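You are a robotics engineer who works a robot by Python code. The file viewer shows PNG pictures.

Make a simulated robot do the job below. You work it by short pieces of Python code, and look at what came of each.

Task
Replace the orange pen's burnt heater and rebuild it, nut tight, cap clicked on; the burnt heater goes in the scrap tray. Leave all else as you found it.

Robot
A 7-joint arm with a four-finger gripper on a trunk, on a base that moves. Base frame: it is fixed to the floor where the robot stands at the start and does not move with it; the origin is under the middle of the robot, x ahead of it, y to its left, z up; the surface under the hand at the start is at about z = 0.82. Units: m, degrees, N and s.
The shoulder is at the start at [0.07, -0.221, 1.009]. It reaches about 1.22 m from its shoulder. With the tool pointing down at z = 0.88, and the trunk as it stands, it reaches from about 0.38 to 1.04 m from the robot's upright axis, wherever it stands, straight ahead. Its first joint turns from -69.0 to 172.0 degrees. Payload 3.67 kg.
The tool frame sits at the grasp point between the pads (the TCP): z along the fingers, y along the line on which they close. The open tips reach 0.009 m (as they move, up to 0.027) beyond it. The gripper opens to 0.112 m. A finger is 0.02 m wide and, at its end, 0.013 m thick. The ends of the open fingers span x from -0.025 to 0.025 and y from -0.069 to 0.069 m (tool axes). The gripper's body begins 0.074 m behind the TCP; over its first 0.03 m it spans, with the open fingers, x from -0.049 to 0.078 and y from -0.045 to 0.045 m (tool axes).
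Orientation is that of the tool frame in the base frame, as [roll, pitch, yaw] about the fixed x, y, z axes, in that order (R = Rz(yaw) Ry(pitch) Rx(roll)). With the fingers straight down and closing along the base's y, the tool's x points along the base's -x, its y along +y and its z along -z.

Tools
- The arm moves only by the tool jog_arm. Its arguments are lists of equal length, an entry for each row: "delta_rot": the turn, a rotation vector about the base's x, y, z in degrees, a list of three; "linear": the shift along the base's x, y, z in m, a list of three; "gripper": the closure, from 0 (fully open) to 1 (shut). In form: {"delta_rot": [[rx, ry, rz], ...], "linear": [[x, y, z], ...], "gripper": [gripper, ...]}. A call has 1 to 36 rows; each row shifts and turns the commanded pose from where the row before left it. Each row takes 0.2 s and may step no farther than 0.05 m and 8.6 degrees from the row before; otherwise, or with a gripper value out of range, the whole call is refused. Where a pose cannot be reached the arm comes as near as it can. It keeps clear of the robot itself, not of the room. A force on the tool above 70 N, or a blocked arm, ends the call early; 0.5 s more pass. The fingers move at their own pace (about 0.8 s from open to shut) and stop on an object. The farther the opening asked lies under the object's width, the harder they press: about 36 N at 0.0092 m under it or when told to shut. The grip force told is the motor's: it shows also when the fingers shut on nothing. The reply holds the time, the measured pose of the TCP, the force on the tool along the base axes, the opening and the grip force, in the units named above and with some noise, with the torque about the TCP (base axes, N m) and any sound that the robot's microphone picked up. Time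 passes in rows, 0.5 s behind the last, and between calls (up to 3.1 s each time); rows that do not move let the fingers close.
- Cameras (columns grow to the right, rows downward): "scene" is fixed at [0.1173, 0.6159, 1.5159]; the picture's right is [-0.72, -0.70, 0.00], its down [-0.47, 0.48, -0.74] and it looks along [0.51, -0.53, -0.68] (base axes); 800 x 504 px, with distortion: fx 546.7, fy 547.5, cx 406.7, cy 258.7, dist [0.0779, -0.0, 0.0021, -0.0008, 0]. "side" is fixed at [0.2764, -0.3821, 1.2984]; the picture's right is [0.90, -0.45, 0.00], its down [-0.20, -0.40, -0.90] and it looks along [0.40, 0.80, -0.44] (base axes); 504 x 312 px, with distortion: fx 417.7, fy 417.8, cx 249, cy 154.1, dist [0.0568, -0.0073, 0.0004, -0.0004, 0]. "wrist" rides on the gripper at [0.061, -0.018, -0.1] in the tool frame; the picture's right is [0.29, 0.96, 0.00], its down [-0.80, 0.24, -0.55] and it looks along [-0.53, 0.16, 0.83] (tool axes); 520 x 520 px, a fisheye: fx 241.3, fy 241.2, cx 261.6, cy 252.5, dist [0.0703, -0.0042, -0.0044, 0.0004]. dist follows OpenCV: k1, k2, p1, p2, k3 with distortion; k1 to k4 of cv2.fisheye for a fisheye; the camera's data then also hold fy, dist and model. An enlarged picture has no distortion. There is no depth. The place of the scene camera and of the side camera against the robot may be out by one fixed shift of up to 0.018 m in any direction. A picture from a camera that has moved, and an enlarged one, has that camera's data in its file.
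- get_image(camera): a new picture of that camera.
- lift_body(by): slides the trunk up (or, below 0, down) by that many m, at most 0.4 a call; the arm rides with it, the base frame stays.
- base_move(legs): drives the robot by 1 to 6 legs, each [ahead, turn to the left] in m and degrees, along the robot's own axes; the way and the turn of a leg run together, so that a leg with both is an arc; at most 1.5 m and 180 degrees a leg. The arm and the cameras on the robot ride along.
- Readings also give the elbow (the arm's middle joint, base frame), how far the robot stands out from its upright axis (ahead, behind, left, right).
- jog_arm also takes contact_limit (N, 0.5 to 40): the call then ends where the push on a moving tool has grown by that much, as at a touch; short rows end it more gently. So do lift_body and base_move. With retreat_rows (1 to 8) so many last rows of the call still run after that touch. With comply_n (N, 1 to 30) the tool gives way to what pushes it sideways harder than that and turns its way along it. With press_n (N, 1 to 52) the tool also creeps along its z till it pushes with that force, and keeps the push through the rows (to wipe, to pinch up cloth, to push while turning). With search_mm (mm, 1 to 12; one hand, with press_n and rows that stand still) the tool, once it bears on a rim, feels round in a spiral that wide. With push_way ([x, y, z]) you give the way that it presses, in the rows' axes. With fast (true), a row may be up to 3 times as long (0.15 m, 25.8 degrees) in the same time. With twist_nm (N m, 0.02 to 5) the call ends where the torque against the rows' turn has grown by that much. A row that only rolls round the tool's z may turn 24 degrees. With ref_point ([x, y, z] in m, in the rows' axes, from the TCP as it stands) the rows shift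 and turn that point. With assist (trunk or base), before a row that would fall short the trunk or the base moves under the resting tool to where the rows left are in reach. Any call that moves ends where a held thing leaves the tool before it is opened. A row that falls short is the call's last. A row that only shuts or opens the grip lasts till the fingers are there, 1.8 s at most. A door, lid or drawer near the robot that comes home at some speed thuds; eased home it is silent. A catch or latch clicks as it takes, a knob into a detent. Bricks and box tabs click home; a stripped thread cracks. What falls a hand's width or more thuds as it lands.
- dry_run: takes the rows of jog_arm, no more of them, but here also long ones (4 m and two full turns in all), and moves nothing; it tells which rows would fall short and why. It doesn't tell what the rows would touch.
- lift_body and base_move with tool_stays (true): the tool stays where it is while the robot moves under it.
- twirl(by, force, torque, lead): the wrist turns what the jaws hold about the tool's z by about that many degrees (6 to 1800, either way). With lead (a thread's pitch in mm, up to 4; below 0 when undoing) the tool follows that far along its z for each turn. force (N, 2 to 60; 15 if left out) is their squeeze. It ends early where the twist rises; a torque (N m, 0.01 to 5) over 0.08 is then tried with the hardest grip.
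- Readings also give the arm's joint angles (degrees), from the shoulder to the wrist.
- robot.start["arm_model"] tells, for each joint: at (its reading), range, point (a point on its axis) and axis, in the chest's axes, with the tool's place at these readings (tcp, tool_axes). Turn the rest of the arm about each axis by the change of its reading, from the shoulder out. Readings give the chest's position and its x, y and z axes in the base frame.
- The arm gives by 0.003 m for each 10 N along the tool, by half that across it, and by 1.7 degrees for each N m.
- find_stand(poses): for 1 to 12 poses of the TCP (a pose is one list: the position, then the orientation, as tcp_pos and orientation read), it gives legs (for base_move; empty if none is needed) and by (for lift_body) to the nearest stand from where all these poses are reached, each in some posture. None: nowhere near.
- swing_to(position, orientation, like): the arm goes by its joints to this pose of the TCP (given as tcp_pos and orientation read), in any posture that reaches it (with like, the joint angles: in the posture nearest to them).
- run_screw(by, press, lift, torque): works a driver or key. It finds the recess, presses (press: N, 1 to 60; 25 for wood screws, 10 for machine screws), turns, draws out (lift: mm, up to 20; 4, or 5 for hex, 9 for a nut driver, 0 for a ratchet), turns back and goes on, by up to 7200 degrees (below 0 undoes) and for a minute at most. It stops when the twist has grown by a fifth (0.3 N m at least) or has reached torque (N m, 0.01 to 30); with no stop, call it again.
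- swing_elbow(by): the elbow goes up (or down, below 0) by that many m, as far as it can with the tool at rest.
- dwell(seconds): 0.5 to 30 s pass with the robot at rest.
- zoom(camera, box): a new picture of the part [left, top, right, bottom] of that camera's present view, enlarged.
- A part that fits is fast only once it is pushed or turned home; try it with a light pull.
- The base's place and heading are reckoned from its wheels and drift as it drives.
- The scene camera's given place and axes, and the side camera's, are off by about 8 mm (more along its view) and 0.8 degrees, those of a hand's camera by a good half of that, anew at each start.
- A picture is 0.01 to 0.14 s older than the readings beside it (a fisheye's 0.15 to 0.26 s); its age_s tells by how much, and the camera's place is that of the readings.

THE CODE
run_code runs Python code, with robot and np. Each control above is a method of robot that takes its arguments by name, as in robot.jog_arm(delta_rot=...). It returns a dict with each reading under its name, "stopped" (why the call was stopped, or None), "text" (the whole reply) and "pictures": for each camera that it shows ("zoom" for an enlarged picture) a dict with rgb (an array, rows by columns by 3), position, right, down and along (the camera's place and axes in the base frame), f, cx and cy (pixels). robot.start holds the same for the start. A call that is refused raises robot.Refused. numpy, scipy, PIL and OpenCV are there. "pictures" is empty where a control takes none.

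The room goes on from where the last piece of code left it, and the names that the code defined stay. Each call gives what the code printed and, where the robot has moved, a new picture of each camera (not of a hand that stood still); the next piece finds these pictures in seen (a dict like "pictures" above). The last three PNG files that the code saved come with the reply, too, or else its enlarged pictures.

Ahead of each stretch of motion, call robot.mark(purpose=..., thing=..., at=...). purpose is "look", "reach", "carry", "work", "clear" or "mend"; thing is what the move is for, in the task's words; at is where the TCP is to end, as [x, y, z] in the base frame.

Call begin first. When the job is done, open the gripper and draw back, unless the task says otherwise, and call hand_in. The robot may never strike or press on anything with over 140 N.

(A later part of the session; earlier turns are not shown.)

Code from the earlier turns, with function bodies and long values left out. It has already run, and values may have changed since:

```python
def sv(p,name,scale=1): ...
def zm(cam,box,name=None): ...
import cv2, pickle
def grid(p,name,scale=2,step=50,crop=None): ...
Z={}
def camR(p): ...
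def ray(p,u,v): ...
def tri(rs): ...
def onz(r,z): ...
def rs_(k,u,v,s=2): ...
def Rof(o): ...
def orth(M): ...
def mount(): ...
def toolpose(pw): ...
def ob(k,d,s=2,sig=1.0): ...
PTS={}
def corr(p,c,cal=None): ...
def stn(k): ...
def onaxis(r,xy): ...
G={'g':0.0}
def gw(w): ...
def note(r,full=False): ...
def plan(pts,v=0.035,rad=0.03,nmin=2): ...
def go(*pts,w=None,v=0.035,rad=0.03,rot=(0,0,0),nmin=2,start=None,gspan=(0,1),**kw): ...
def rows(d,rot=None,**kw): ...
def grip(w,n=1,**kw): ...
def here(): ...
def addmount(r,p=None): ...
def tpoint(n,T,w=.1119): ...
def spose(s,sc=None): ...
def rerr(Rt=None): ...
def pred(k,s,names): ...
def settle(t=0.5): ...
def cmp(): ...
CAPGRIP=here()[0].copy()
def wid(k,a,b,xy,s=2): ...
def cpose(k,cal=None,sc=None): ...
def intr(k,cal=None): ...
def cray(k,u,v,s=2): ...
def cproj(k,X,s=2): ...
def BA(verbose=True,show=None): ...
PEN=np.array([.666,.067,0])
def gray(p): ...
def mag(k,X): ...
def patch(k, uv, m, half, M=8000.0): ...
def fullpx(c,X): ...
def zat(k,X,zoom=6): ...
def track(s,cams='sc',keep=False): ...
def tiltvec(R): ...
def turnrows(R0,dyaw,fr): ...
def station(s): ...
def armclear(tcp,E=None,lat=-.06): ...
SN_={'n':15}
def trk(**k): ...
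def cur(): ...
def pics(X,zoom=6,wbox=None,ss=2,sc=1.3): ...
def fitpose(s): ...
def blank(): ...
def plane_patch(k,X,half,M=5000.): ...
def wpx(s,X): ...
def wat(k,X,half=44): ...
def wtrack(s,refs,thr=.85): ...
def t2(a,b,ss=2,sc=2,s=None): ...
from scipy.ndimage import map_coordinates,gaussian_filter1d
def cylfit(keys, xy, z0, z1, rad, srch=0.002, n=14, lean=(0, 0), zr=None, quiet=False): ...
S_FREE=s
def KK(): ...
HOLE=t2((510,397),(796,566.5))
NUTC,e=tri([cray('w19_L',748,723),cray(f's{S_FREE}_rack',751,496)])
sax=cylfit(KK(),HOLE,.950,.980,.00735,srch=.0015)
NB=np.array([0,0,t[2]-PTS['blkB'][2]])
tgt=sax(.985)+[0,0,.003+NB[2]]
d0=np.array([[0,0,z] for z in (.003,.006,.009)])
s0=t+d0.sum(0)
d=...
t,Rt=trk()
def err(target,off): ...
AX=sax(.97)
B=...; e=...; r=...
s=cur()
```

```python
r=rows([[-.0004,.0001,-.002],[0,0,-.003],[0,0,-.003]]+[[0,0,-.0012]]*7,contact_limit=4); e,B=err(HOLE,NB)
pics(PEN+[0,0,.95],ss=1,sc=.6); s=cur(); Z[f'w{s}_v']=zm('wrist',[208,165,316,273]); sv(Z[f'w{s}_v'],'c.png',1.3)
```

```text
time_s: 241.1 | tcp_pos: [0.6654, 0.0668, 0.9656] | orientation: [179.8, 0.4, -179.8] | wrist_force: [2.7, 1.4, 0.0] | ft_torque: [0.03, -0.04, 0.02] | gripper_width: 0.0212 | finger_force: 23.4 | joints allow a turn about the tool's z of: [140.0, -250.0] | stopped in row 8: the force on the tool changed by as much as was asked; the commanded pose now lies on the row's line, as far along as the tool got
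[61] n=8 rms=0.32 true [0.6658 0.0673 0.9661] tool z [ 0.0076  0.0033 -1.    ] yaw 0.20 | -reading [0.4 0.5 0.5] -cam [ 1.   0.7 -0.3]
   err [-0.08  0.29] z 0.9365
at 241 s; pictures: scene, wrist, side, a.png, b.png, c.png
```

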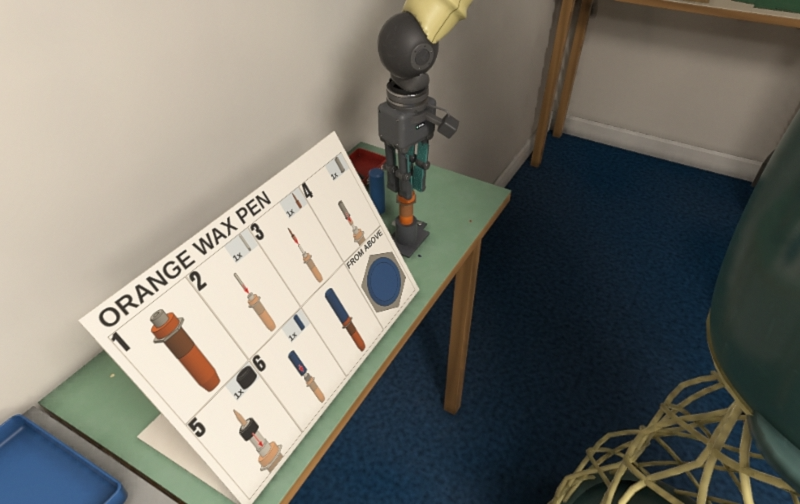

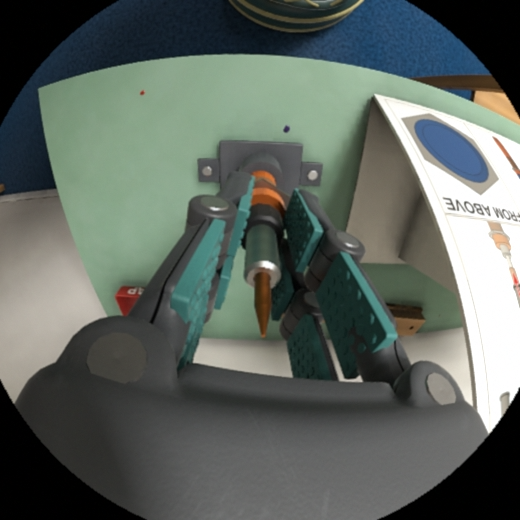

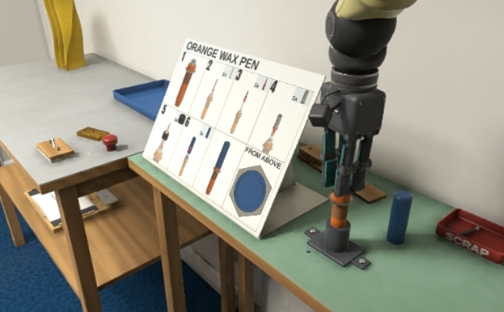

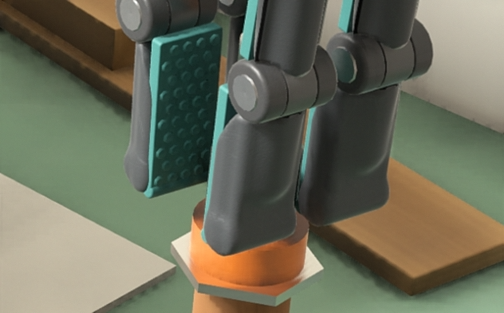

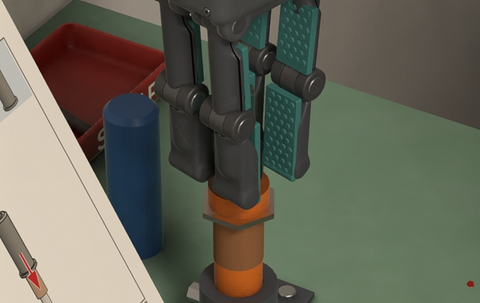

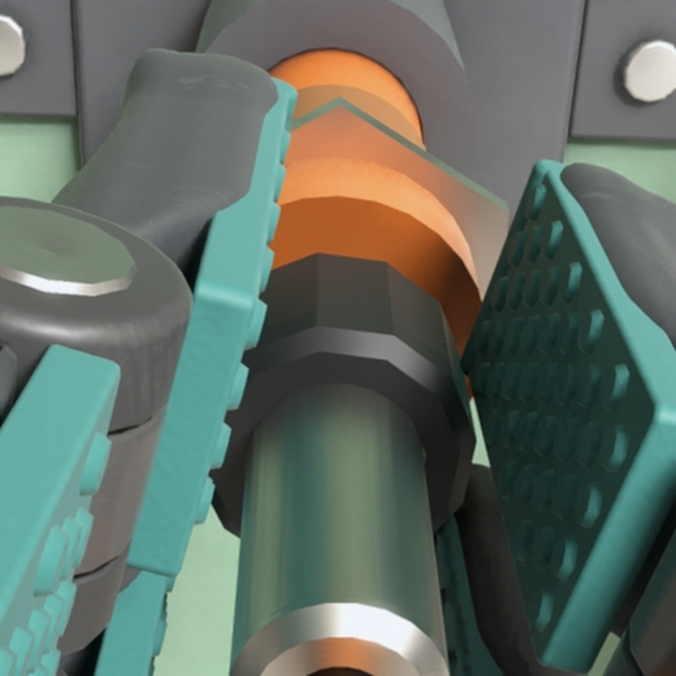

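```python
robot.mark(purpose='work',thing='nut',at=[.666,.0677,.9605])
r=note(robot.twirl(by=1620,force=20,torque=0.3,lead=1.5),True); G['g']=gw(r['gripper_width'])
SN_['n']+=1; station(cur()); pics(PEN+[0,0,.95],ss=2,sc=1.3); s=cur(); Z[f'w{s}_v']=zm('wrist',[165,130,365,330]); sv(Z[f'w{s}_v'],'c.png',2)
```

```text
time_s: 297.8
tcp_pos: [0.6657, 0.0688, 0.9625]
orientation: [179.8, -0.1, 59.5]
wrist_force: [-0.6, 0.7, -0.3]
mean force: [-0.09, -0.11, -0.06]
ft_torque: [-0.02, -0.02, -0.02]
gripper_width: 0.032
finger_force: 0.0
joint angles: [132.8, -18.2, 18.5, 104.4, -4.5, -25.8, 150.1]
elbow: [0.4546, -0.0464, 1.5983]
trunk travel left (down, up): [-0.739, 0.101]
robot x, y, heading: [0.001, 0.0032, 0.2]
stands out: [0.734, 0.28, 0.3, 0.305]
chest position: [0.0005, 0.0019, 1.2913]
chest axes: [[1.0, 0.0, 0.0001], [0.0, 1.0, -0.0007], [-0.0001, 0.0007, 1.0]]
fingers rolled: 1201.0
strokes: 8
at 298 s; pictures: scene, wrist, side, a.png, b.png, c.png
```

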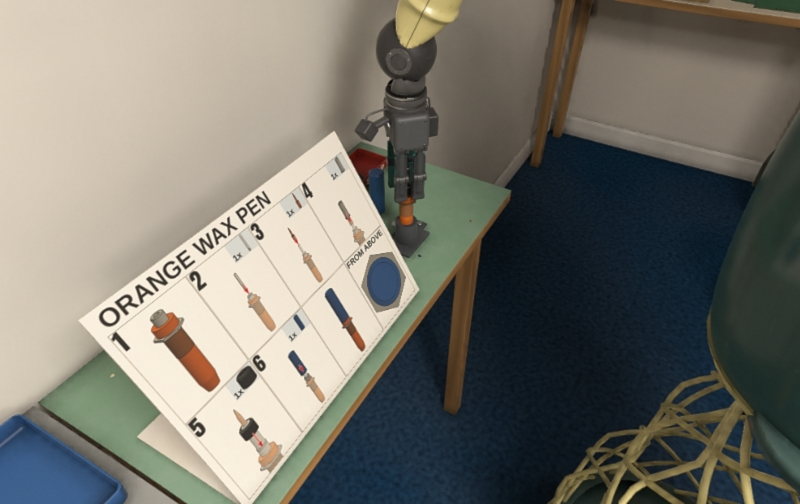

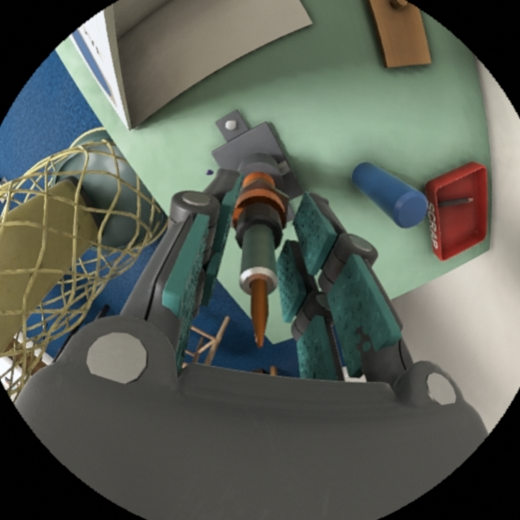

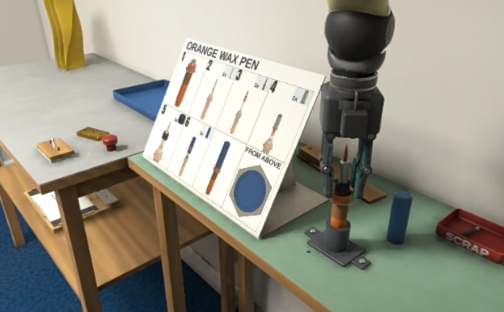

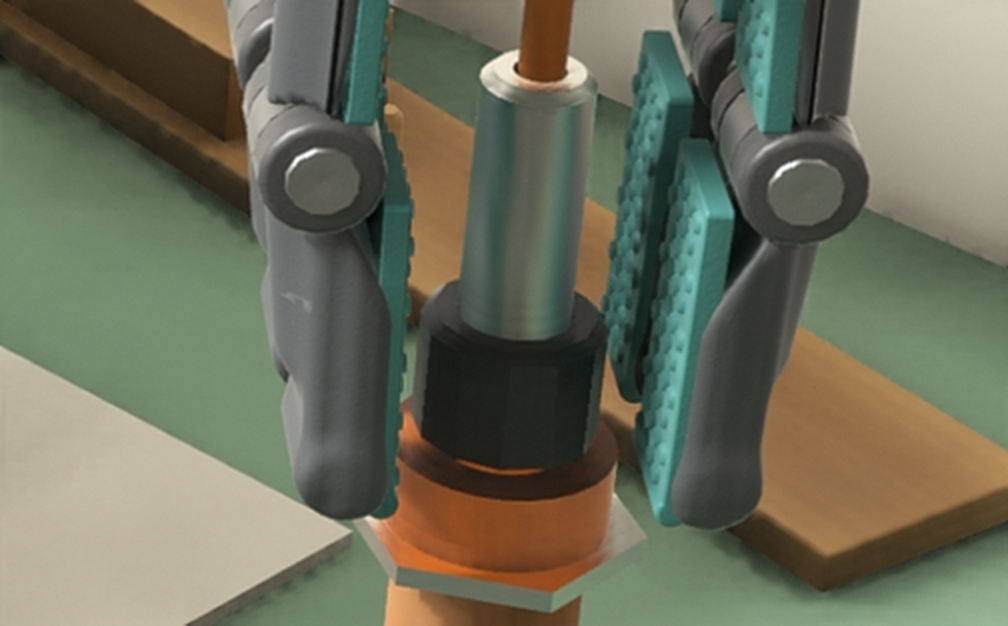

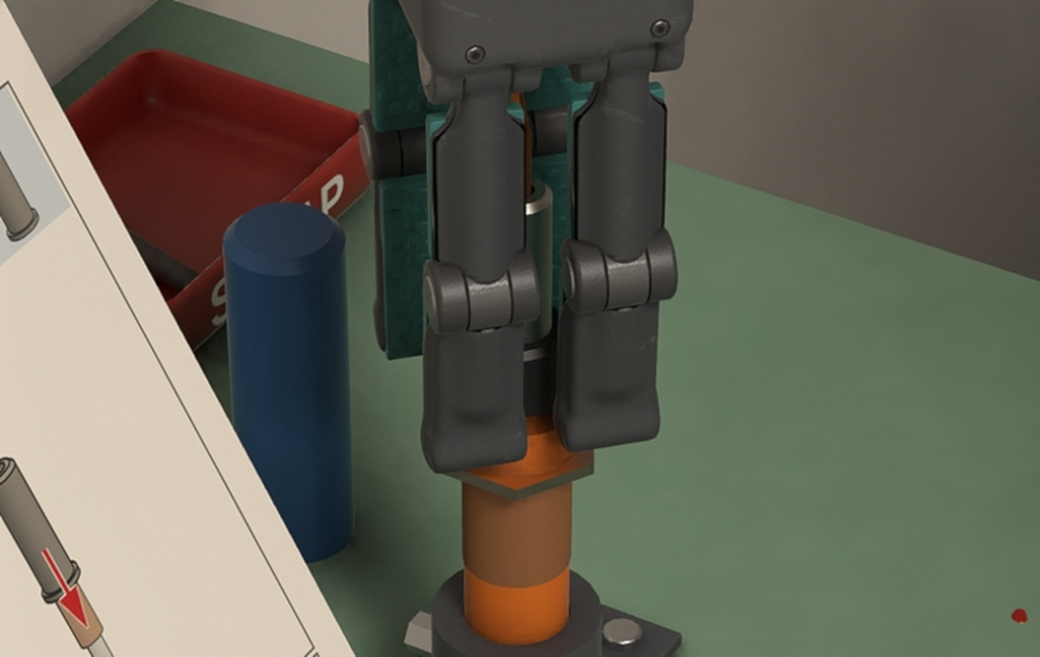

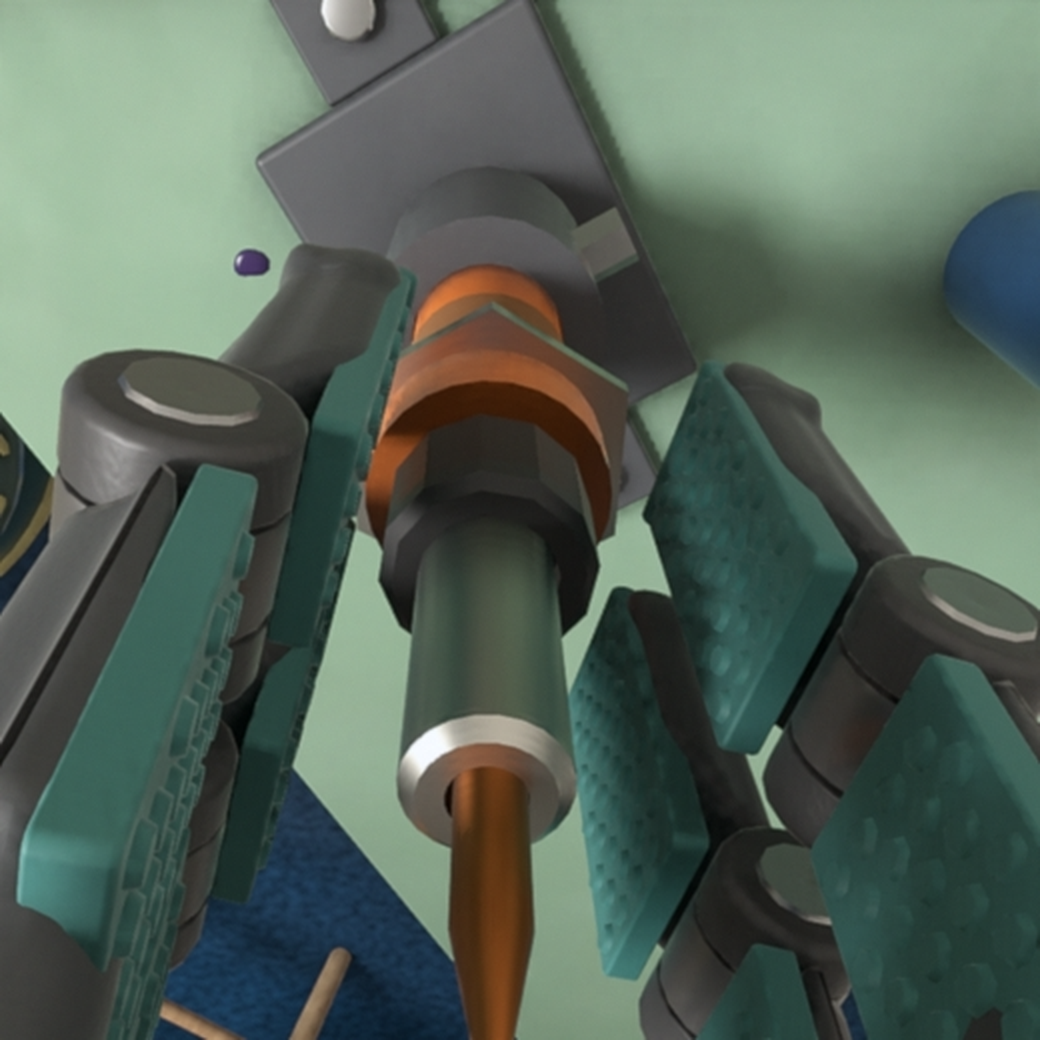

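```python
r=note(robot.twirl(by=720,force=20,torque=0.3,lead=1.5),True); G['g']=gw(r['gripper_width'])
SN_['n']+=1; station(cur()); pics(PEN+[0,0,.95],ss=2,sc=1.3); s=cur(); Z[f'w{s}_v']=zm('wrist',[165,130,365,330]); sv(Z[f'w{s}_v'],'c.png',2)
```

```text
time_s: 321.7
tcp_pos: [0.6657, 0.0669, 0.9597]
orientation: [-179.5, -0.2, -127.1]
wrist_force: [-0.6, 0.0, 0.8]
mean force: [-0.32, 0.14, 0.1]
ft_torque: [-0.01, 0.0, -0.02]
gripper_width: 0.0325
finger_force: 0.0
joint angles: [118.5, 6.1, 41.7, 104.4, -64.7, -44.1, 21.9]
elbow: [0.5414, -0.2528, 1.5152]
trunk travel left (down, up): [-0.741, 0.099]
robot x, y, heading: [0.001, 0.0032, 0.2]
stands out: [0.722, 0.28, 0.3, 0.336]
chest position: [0.0003, -0.0011, 1.294]
chest axes: [[1.0, 0.0, -0.0002], [0.0, 1.0, 0.0001], [0.0002, -0.0001, 1.0]]
fingers rolled: 241.0
strokes: 4
stopped: the twist at the wrist rose to the torque asked for
at 322 s; pictures: scene, wrist, side, a.png, b.png, c.png
```

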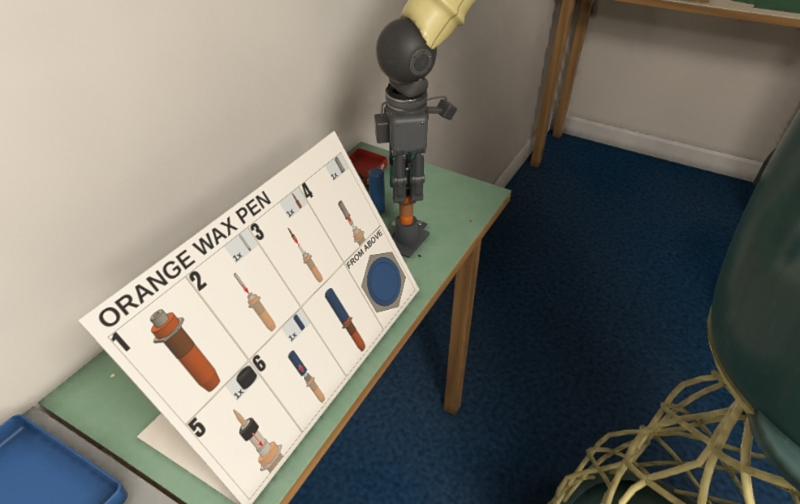

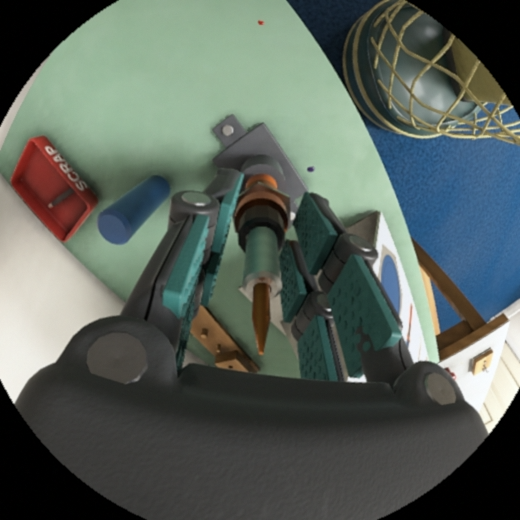

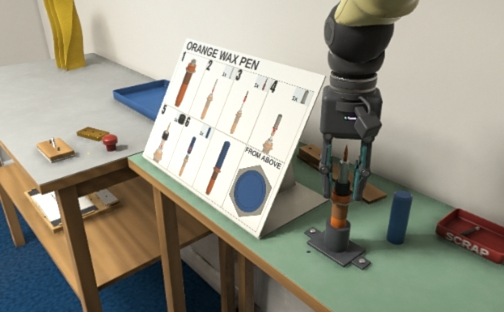

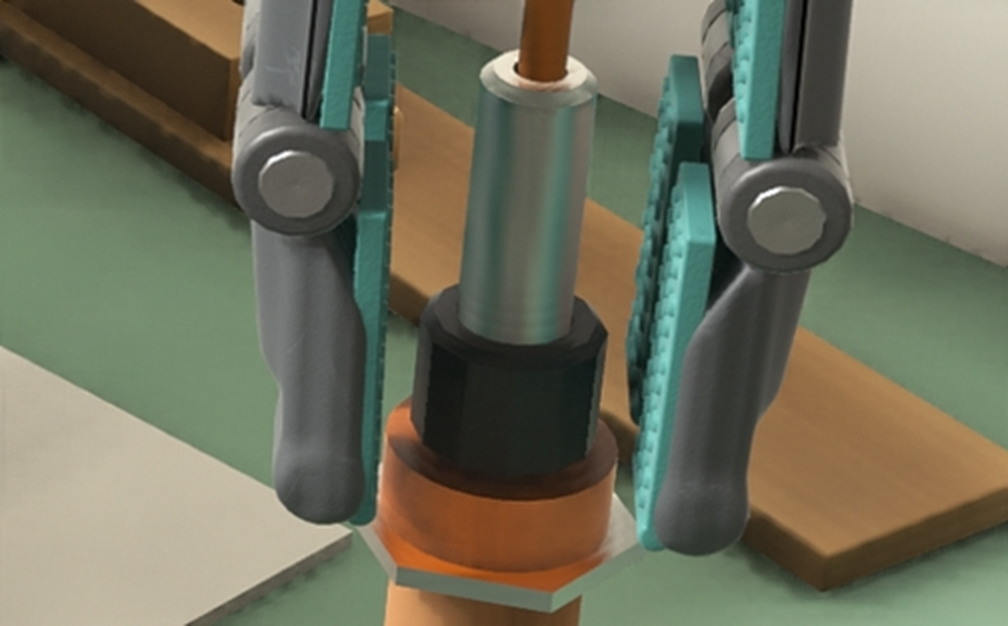

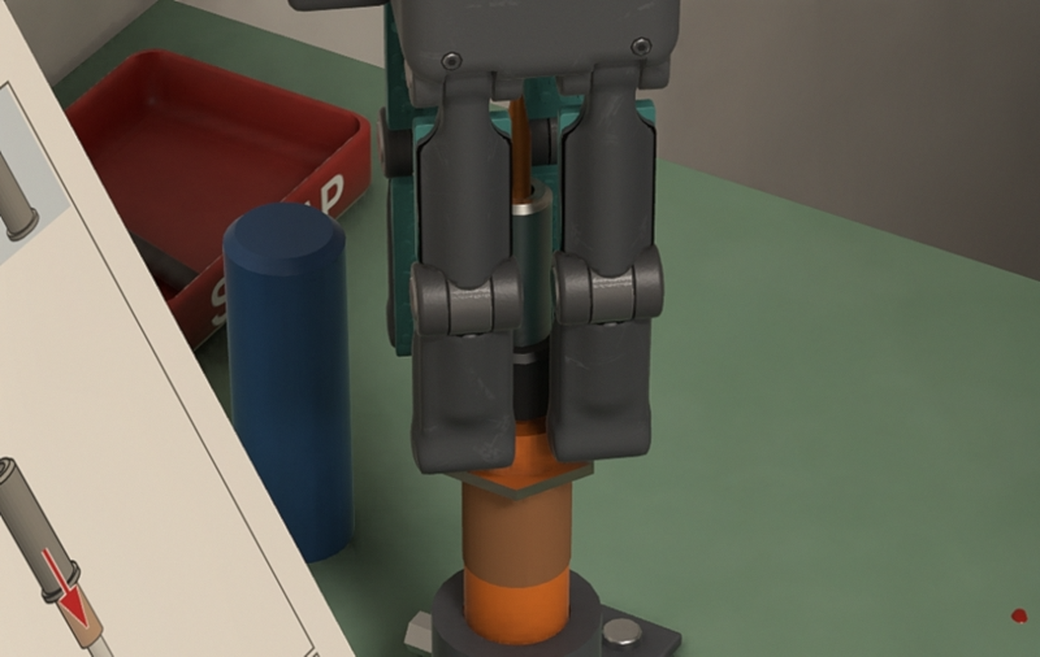

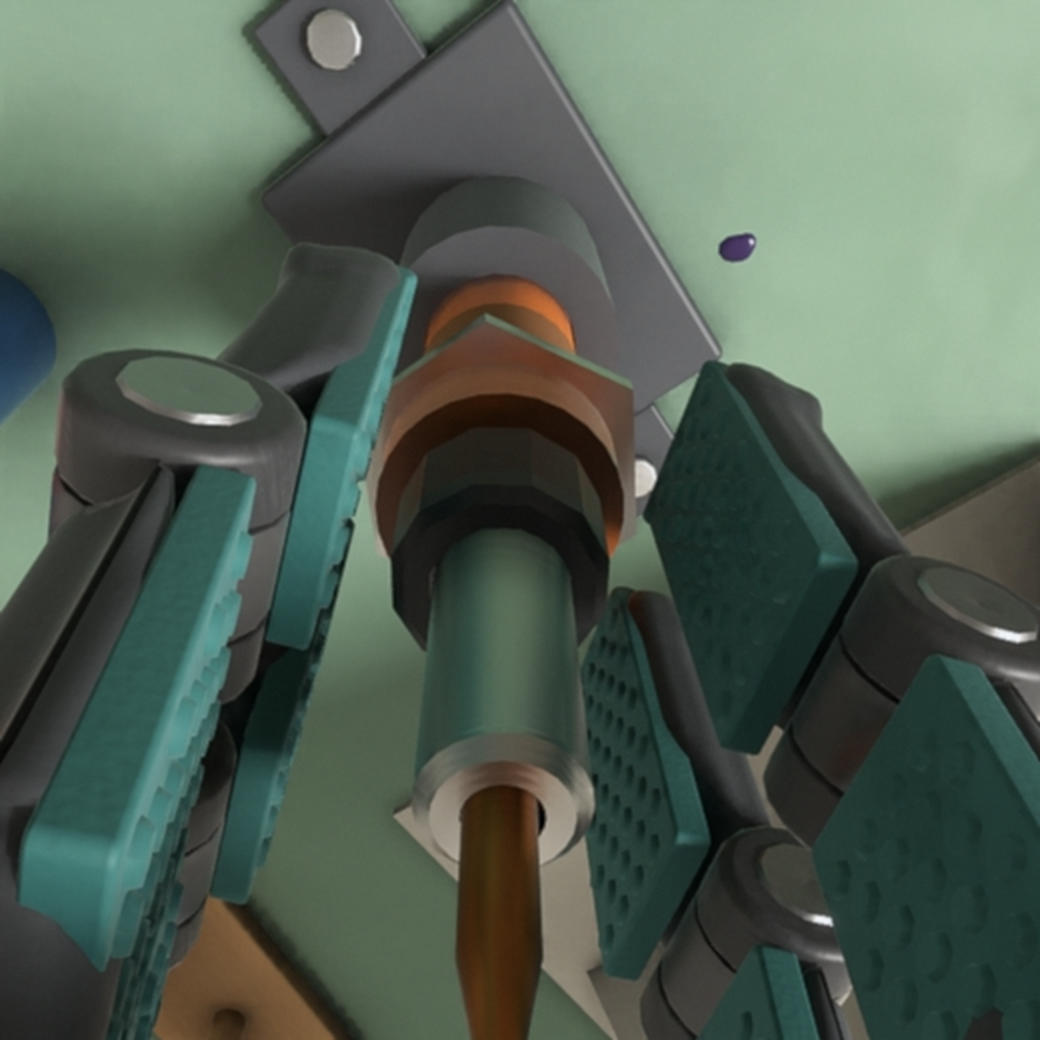

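```python
def view(k,c,hw=.018,hh=.018,M=14000.,gam=.5):
    o,_=cpose(k); v=c-o; nn=np.array([v[1],-v[0],0]); nn/=np.linalg.norm(nn)
    U,V=np.meshgrid(np.arange(-hw,hw,1/M),np.arange(hh,-hh,-1/M)); uv=(cproj(k,c+U[...,None]*nn+V[...,None]*np.array([0,0,1.]),1)-.5).astype(np.float32)
    a=cv2.remap(np.asarray(Z[k]['rgb'],np.float32),uv[...,0],uv[...,1],cv2.INTER_CUBIC); return 255*np.clip(a/255,0,1)**gam
c=PEN+[0,0,.938]; A=view('s4_pen',c); Bv=view(f's{cur()}_v',c); Cv=view(f's{int(cur())-1}_v',c)
sv(np.hstack([A,Bv,Cv]),'a.png')
for im in (A,Bv,Cv):
    p=im[:,225:280].mean((1,2)); g=np.abs(gaussian_filter1d(p,3,order=1)); from scipy.signal import find_peaks; pk=find_peaks(g,height=.6)[0]; print([(int(i),round(float(g[i]),1)) for i in pk])
```

```text
[(144, 1.5), (165, 2.2), (203, 3.1), (429, 0.8), (443, 4.8)]
[(144, 5.2), (468, 0.7), (478, 6.4)]
[(135, 5.2), (412, 5.9), (423, 6.1), (468, 0.7), (478, 6.0)]
at 322 s; pictures: a.png
```

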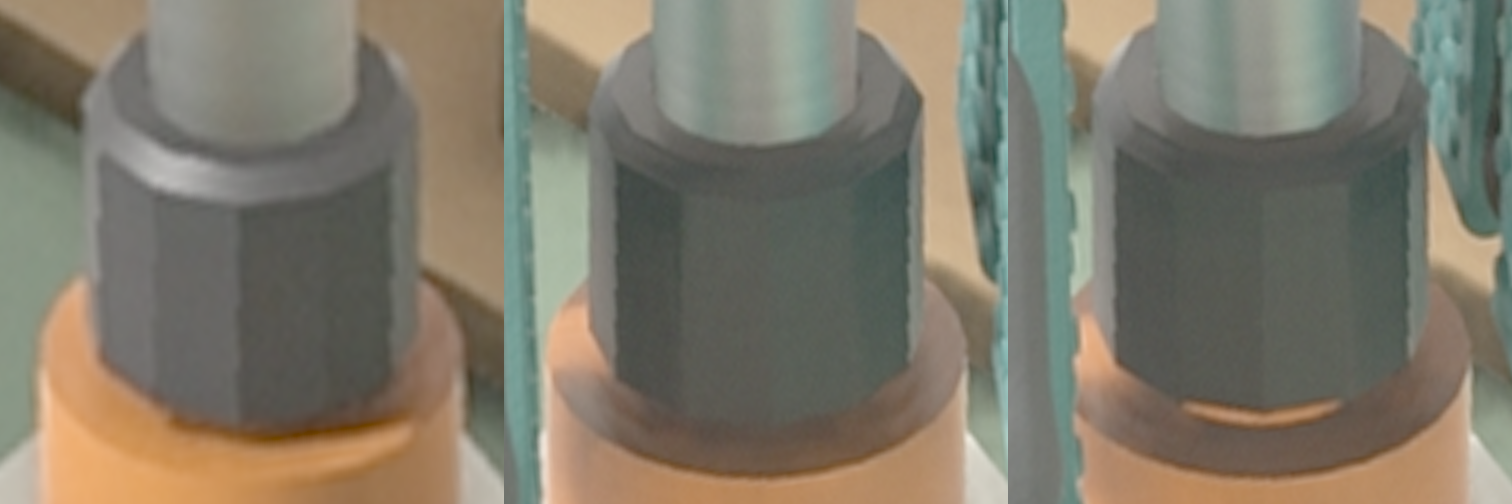

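```python
c=PEN+[0,0,.930]; ims=[view(k,c,hw=.02,hh=.026,M=12000.,gam=.45) for k in ('c4_pen',f'c{cur()}_v',f'c{int(cur())-1}_v')]
sv(np.hstack(ims),'a.png')
for im in ims:
    p=im[:,272:300].mean((1,2)); g=np.abs(gaussian_filter1d(p,2.5,order=1)); pk=find_peaks(g,height=.6)[0]; print([(int(i),round(float(g[i]),1)) for i in pk])
```

```text
[(135, 2.1), (159, 6.1), (193, 5.7), (380, 0.7), (394, 2.2), (407, 1.1), (437, 2.8), (572, 1.3), (606, 1.1)]
[(133, 2.1), (162, 1.3), (177, 0.8), (194, 2.9), (402, 0.9), (418, 0.7), (435, 3.8), (570, 0.8), (579, 1.0), (606, 0.7)]
[(57, 1.5), (127, 1.6), (149, 6.0), (184, 5.7), (371, 1.6), (391, 1.0), (435, 4.0), (570, 1.3), (604, 1.0)]
at 322 s; pictures: a.png
```

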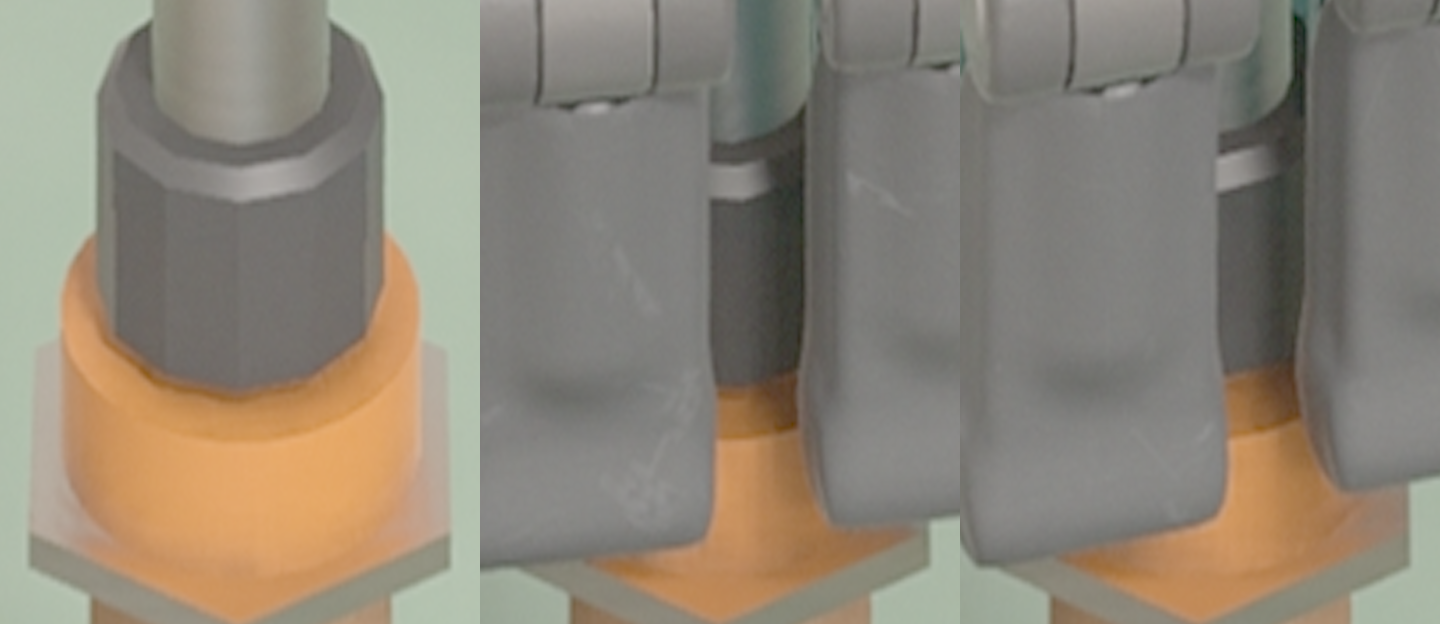

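```python
def phase(k,nut,hexa,s,zn):
    a,b=[onz(cray(k,*q,s),zn) for q in nut]; c,d=[onz(cray(k,*q,s),.9195) for q in hexa]
    an=np.degrees(np.arctan2(*(b-a)[1::-1])); ah=np.degrees(np.arctan2(*(d-c)[1::-1])); return round(an%30,1),round(ah%30,1)
def top(k,z,hw=.021,M=12000.):
    U,V=np.meshgrid(np.arange(-hw,hw,1/M),np.arange(hw,-hw,-1/M)); P=np.stack([PEN[0]+U,PEN[1]+V,np.full_like(U,z)],-1); uv=(cproj(k,P,1)-.5).astype(np.float32)
    return 255*np.clip(cv2.remap(np.asarray(Z[k]['rgb'],np.float32),uv[...,0],uv[...,1],cv2.INTER_CUBIC)/255,0,1)**.5
sv(np.hstack([top('w106_pen',.947),top('w61_v',.953),top('w62_v',.948),top('w63_v',.947)]),'a.png')
```

```text
at 322 s; pictures: none, as the robot has not moved
```

View /workdir/runs/start0/a.png

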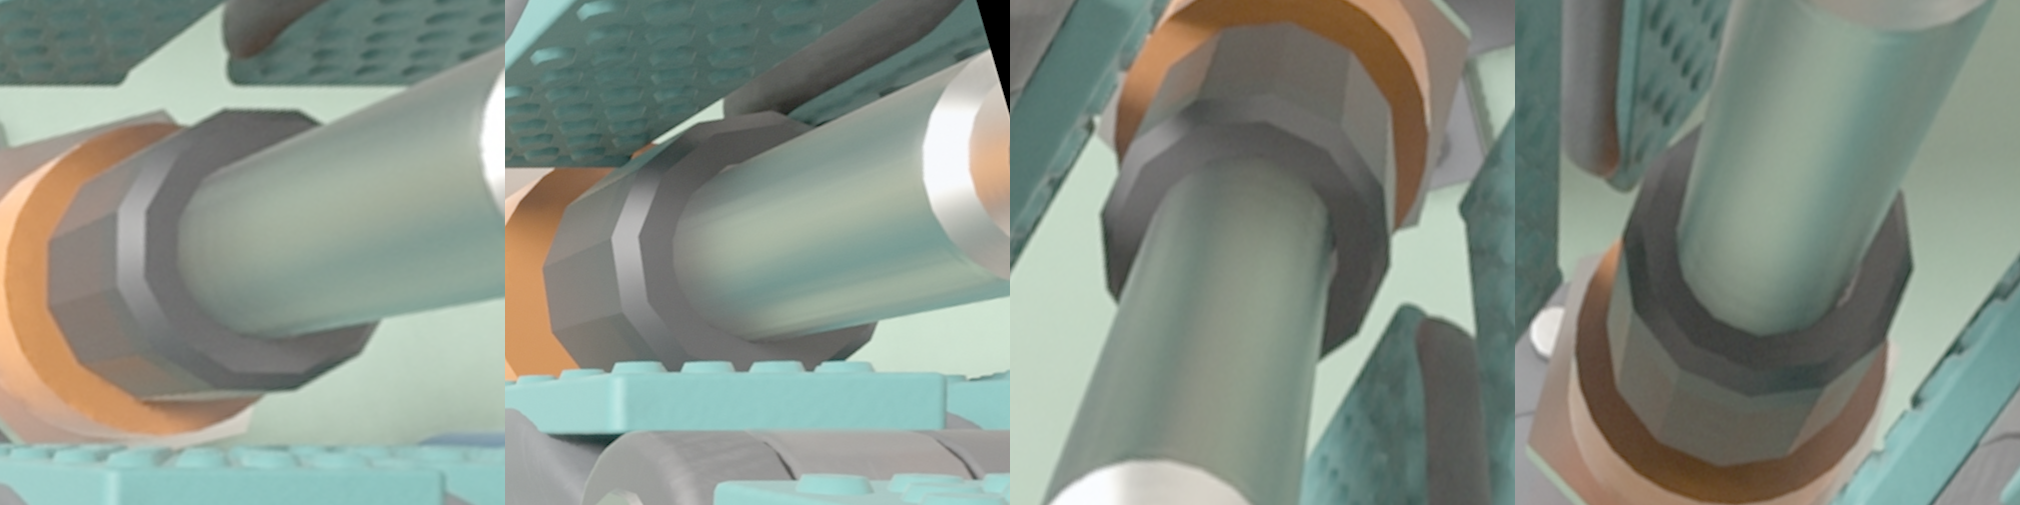

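```python
CT,e=tri([cray('s6_h',1168,772,3),cray('c22_v',438,499),cray('w110_b',316,895,2.5)]); print(CT,e)
p,R=here(); tgt=CT-[0,0,.015]
robot.mark(purpose='reach',thing="orange pen's cap",at=tgt.tolist())
d=plan([p,p+[0,0,.115],[tgt[0],tgt[1],1.05],tgt],v=.035,rad=.028); n=len(d)
fr=np.zeros(n); fr[4:8]=1; rot=turnrows(R,0,fr); gs=np.interp(np.arange(n),[0,5],[gw(.034),gw(.044)]); G['g']=gs[-1]
r=note(robot.jog_arm(delta_rot=rot.tolist(),linear=d.tolist(),gripper=gs.tolist())); note(robot.dwell(seconds=.5))
SN_['n']+=1; s=cur(); station(s); t,Rt=spose(s)
Z[f'w{s}_v']=zm('wrist',[205,205,315,315]); sv(Z[f'w{s}_v'],'c.png',1); print(cproj(f'w{s}_v',t+Rt@[0,0,t[2]-CT[2]],1))
pics(PEN+[0,0,.965],ss=2,sc=1.3)
```

```text
[0.7714 0.0406 0.9115] [np.float64(0.3), np.float64(0.6), np.float64(0.6)]
time_s: 324.7 | tcp_pos: [0.7723, 0.043, 0.8965] | orientation: [-179.9, 0.2, -127.1] | wrist_force: [0.3, 1.1, 0.5] | ft_torque: [-0.02, 0.0, 0.02] | gripper_width: 0.0448 | finger_force: 0.1 | joints allow a turn about the tool's z of: [200.0, -180.0]
time_s: 325.2 | tcp_pos: [0.7723, 0.0429, 0.8963] | orientation: [-179.9, 0.2, -127.1] | wrist_force: [0.4, 0.1, 0.7] | mean force: [-0.35, 0.21, 0.59] | ft_torque: [-0.02, -0.01, 0.01] | gripper_width: 0.0448 | finger_force: 0.0
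[269.2114 308.7168]
at 325 s; pictures: scene, wrist, side, c.png, a.png, b.png
```

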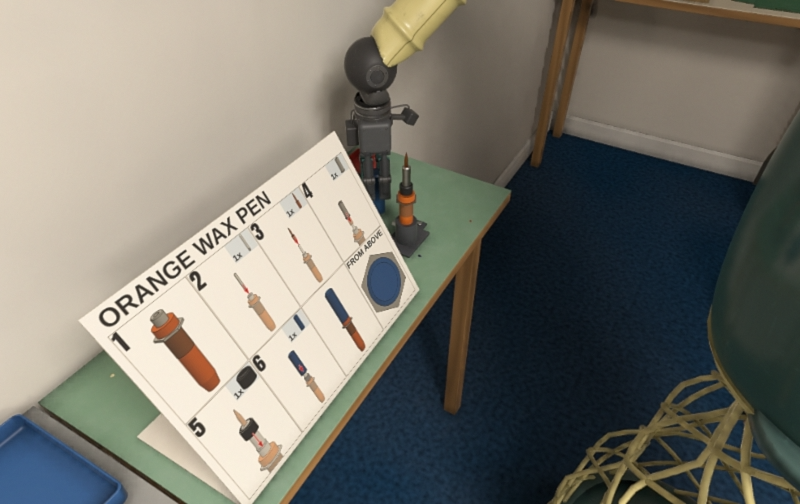

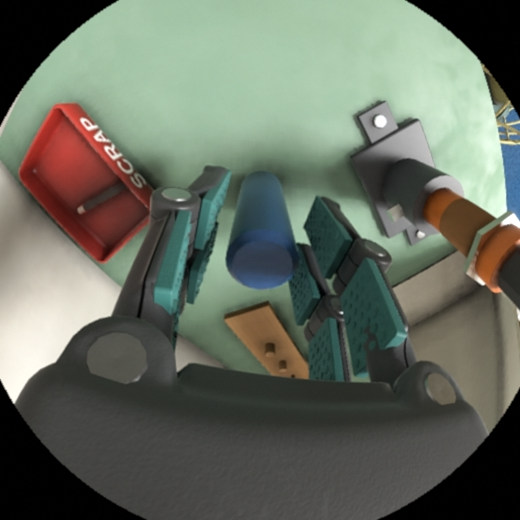

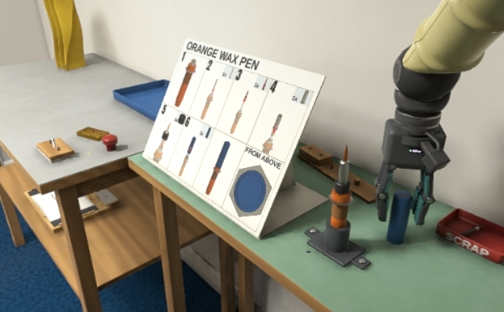

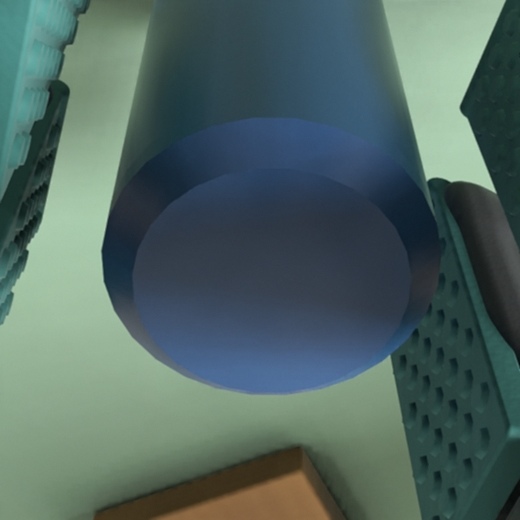

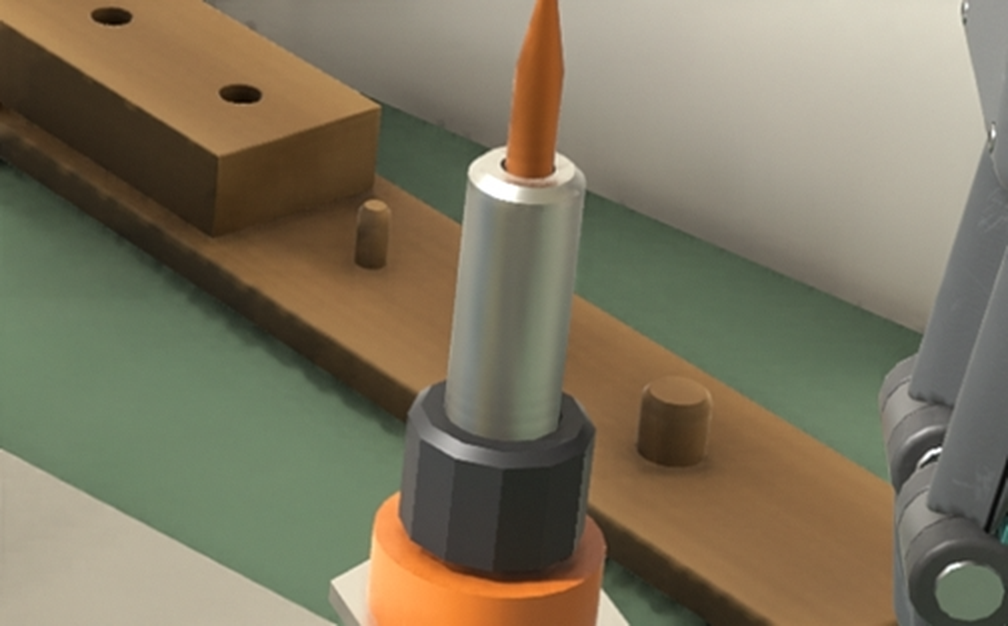

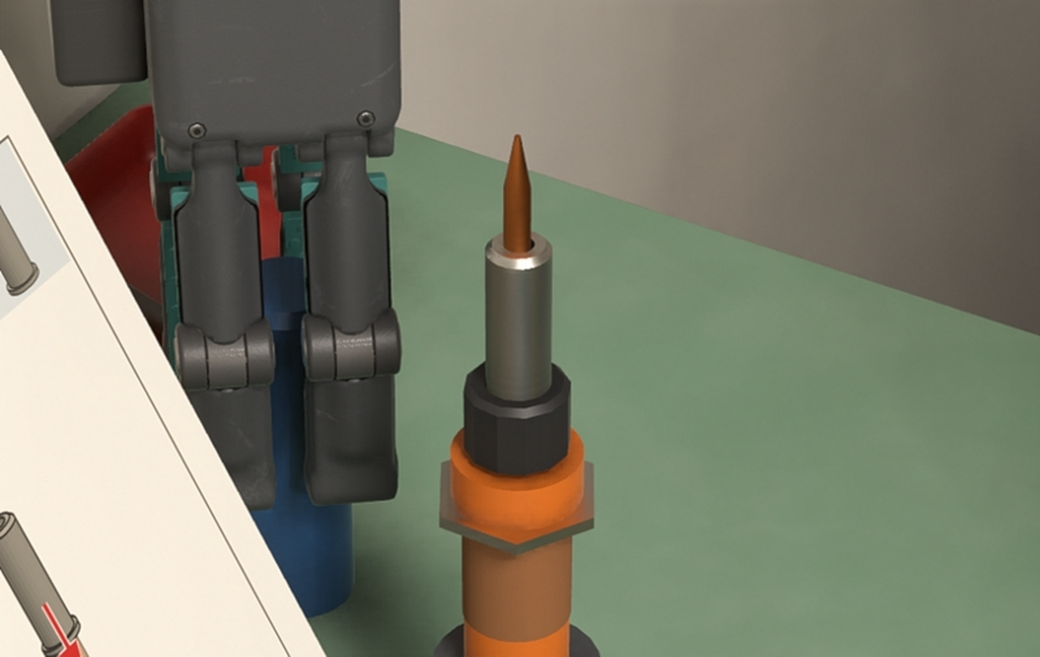

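```python
print(G, here(), CT, CAPGRIP, PEN, HOLE)
```

```text
{'g': np.float64(0.6071428571428572)} (array([0.7723, 0.0429, 0.8963]), array([[-0.6032, -0.7976,  0.0035],
       [-0.7976,  0.6032,  0.0017],
       [-0.0035, -0.0017, -1.    ]])) [0.7714 0.0406 0.9115] [0.6658 0.0668 1.0074] [0.666  0.0676 0.    ] [0.666  0.0677 0.9429]
at 325 s; pictures: none, as the robot has not moved
```

```python
pics(np.array([0.7714,0.0406,0.865]),zoom=5,wbox=[130,130,390,390])
ax=cylfit(KK(),CT[:2],0.825,0.87,0.015,srch=.003)
print(ax(0.82),ax(0.8965))
print(spose(cur()))
```

```text
axis at z=0.8475 [0.7721 0.0402] lean [-0.0347 -0.0259] dia 29.87 inliers 15 / 28
[0.7731 0.0409 0.82  ] [0.7704 0.039  0.8965]
(array([0.7723, 0.0429, 0.8963]), array([[-0.6032, -0.7976,  0.0035],
       [-0.7976,  0.6032,  0.0017],
       [-0.0035, -0.0017, -1.    ]]))
at 325 s; pictures: a.png, b.png, c.png
```

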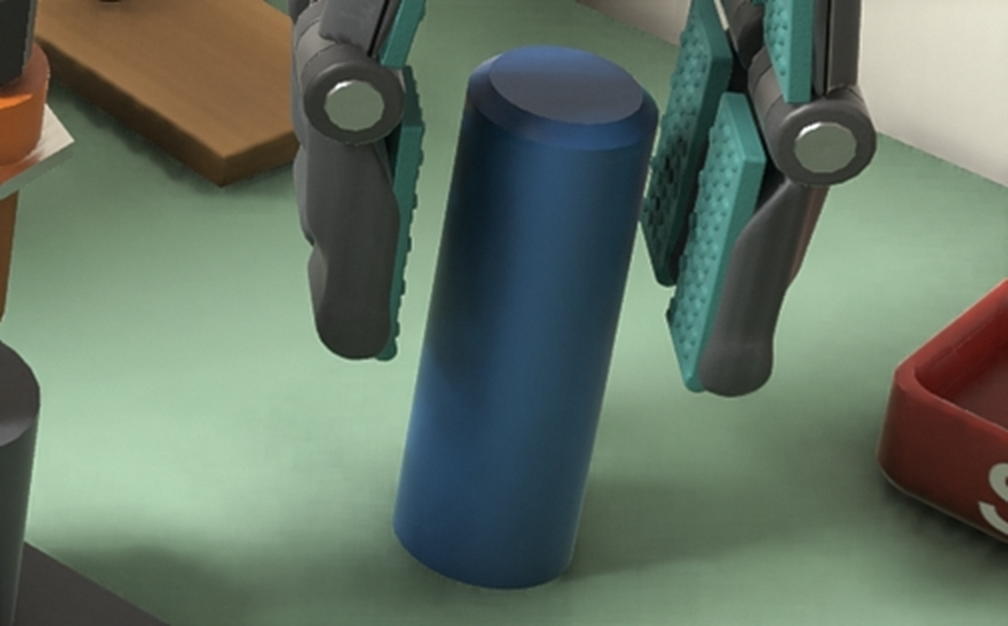

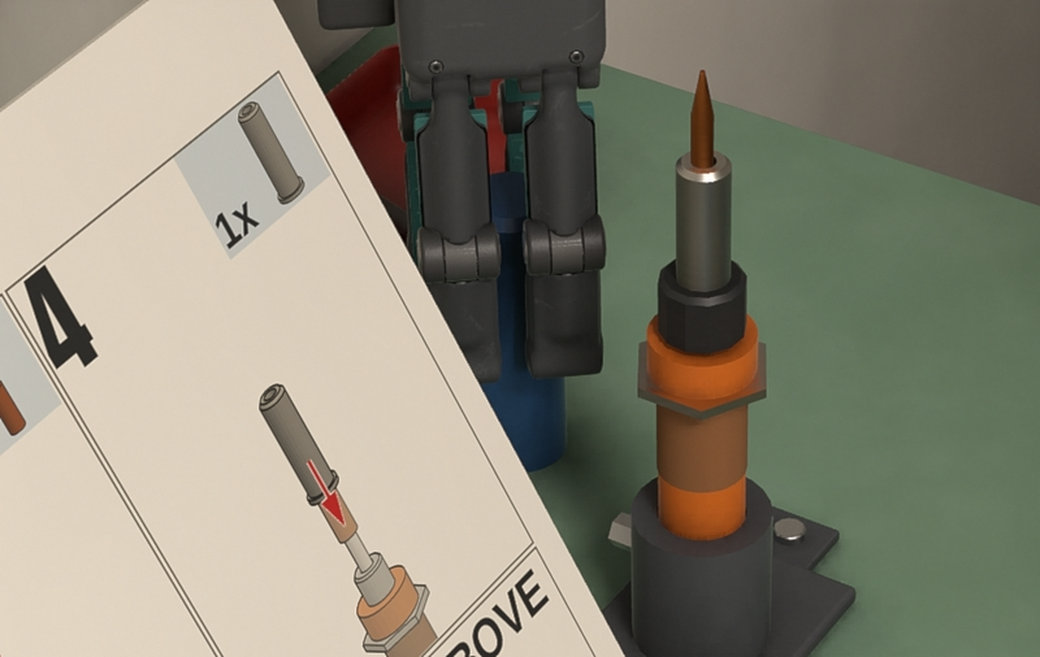

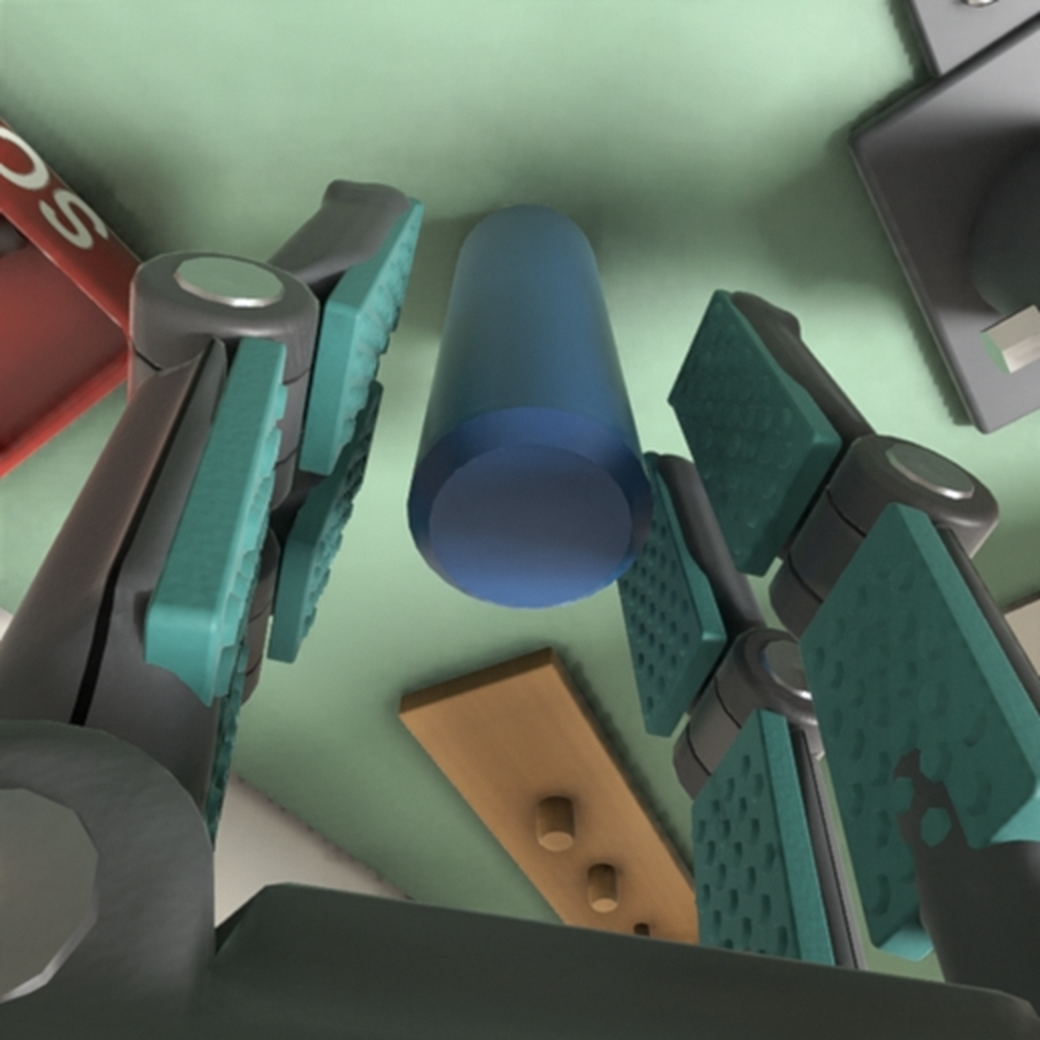

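```python
robot.mark(purpose='reach',thing="orange pen's cap",at=[0.7715,0.0410,0.8963])
g0=G['g']; G['g']=gw(0.034)
r=note(robot.jog_arm(delta_rot=[[0,0,0]]*2,linear=[[-0.00035,-0.00085,0]]*2,gripper=[float((g0+G['g'])/2),G['g']]))
p=here()[0]
print(p-CT)
if np.linalg.norm((p-CT)[:2])<0.0018:
    r=grip(0.018)
SN_['n']+=1; station(cur())
pics(np.array([0.7714,0.0406,0.865]),zoom=5,wbox=[130,130,390,390])
```

```text
time_s: 326.4 | tcp_pos: [0.7716, 0.041, 0.8963] | orientation: [-179.9, 0.3, -127.1] | wrist_force: [-0.7, -0.1, 0.9] | ft_torque: [-0.03, 0.02, -0.03] | gripper_width: 0.0339 | finger_force: 0.0 | joints allow a turn about the tool's z of: [200.0, -180.0]
[ 0.0002  0.0004 -0.0152]
time_s: 327.0 | tcp_pos: [0.772, 0.0406, 0.8961] | orientation: [-180.0, 0.3, -127.1] | wrist_force: [0.1, 0.6, -0.4] | mean force: [0.05, 0.38, 0.05] | ft_torque: [-0.02, -0.01, -0.03] | gripper_width: 0.0275 | finger_force: 31.4 | joints allow a turn about the tool's z of: [200.0, -180.0]
at 327 s; pictures: scene, wrist, side, a.png, b.png, c.png
```

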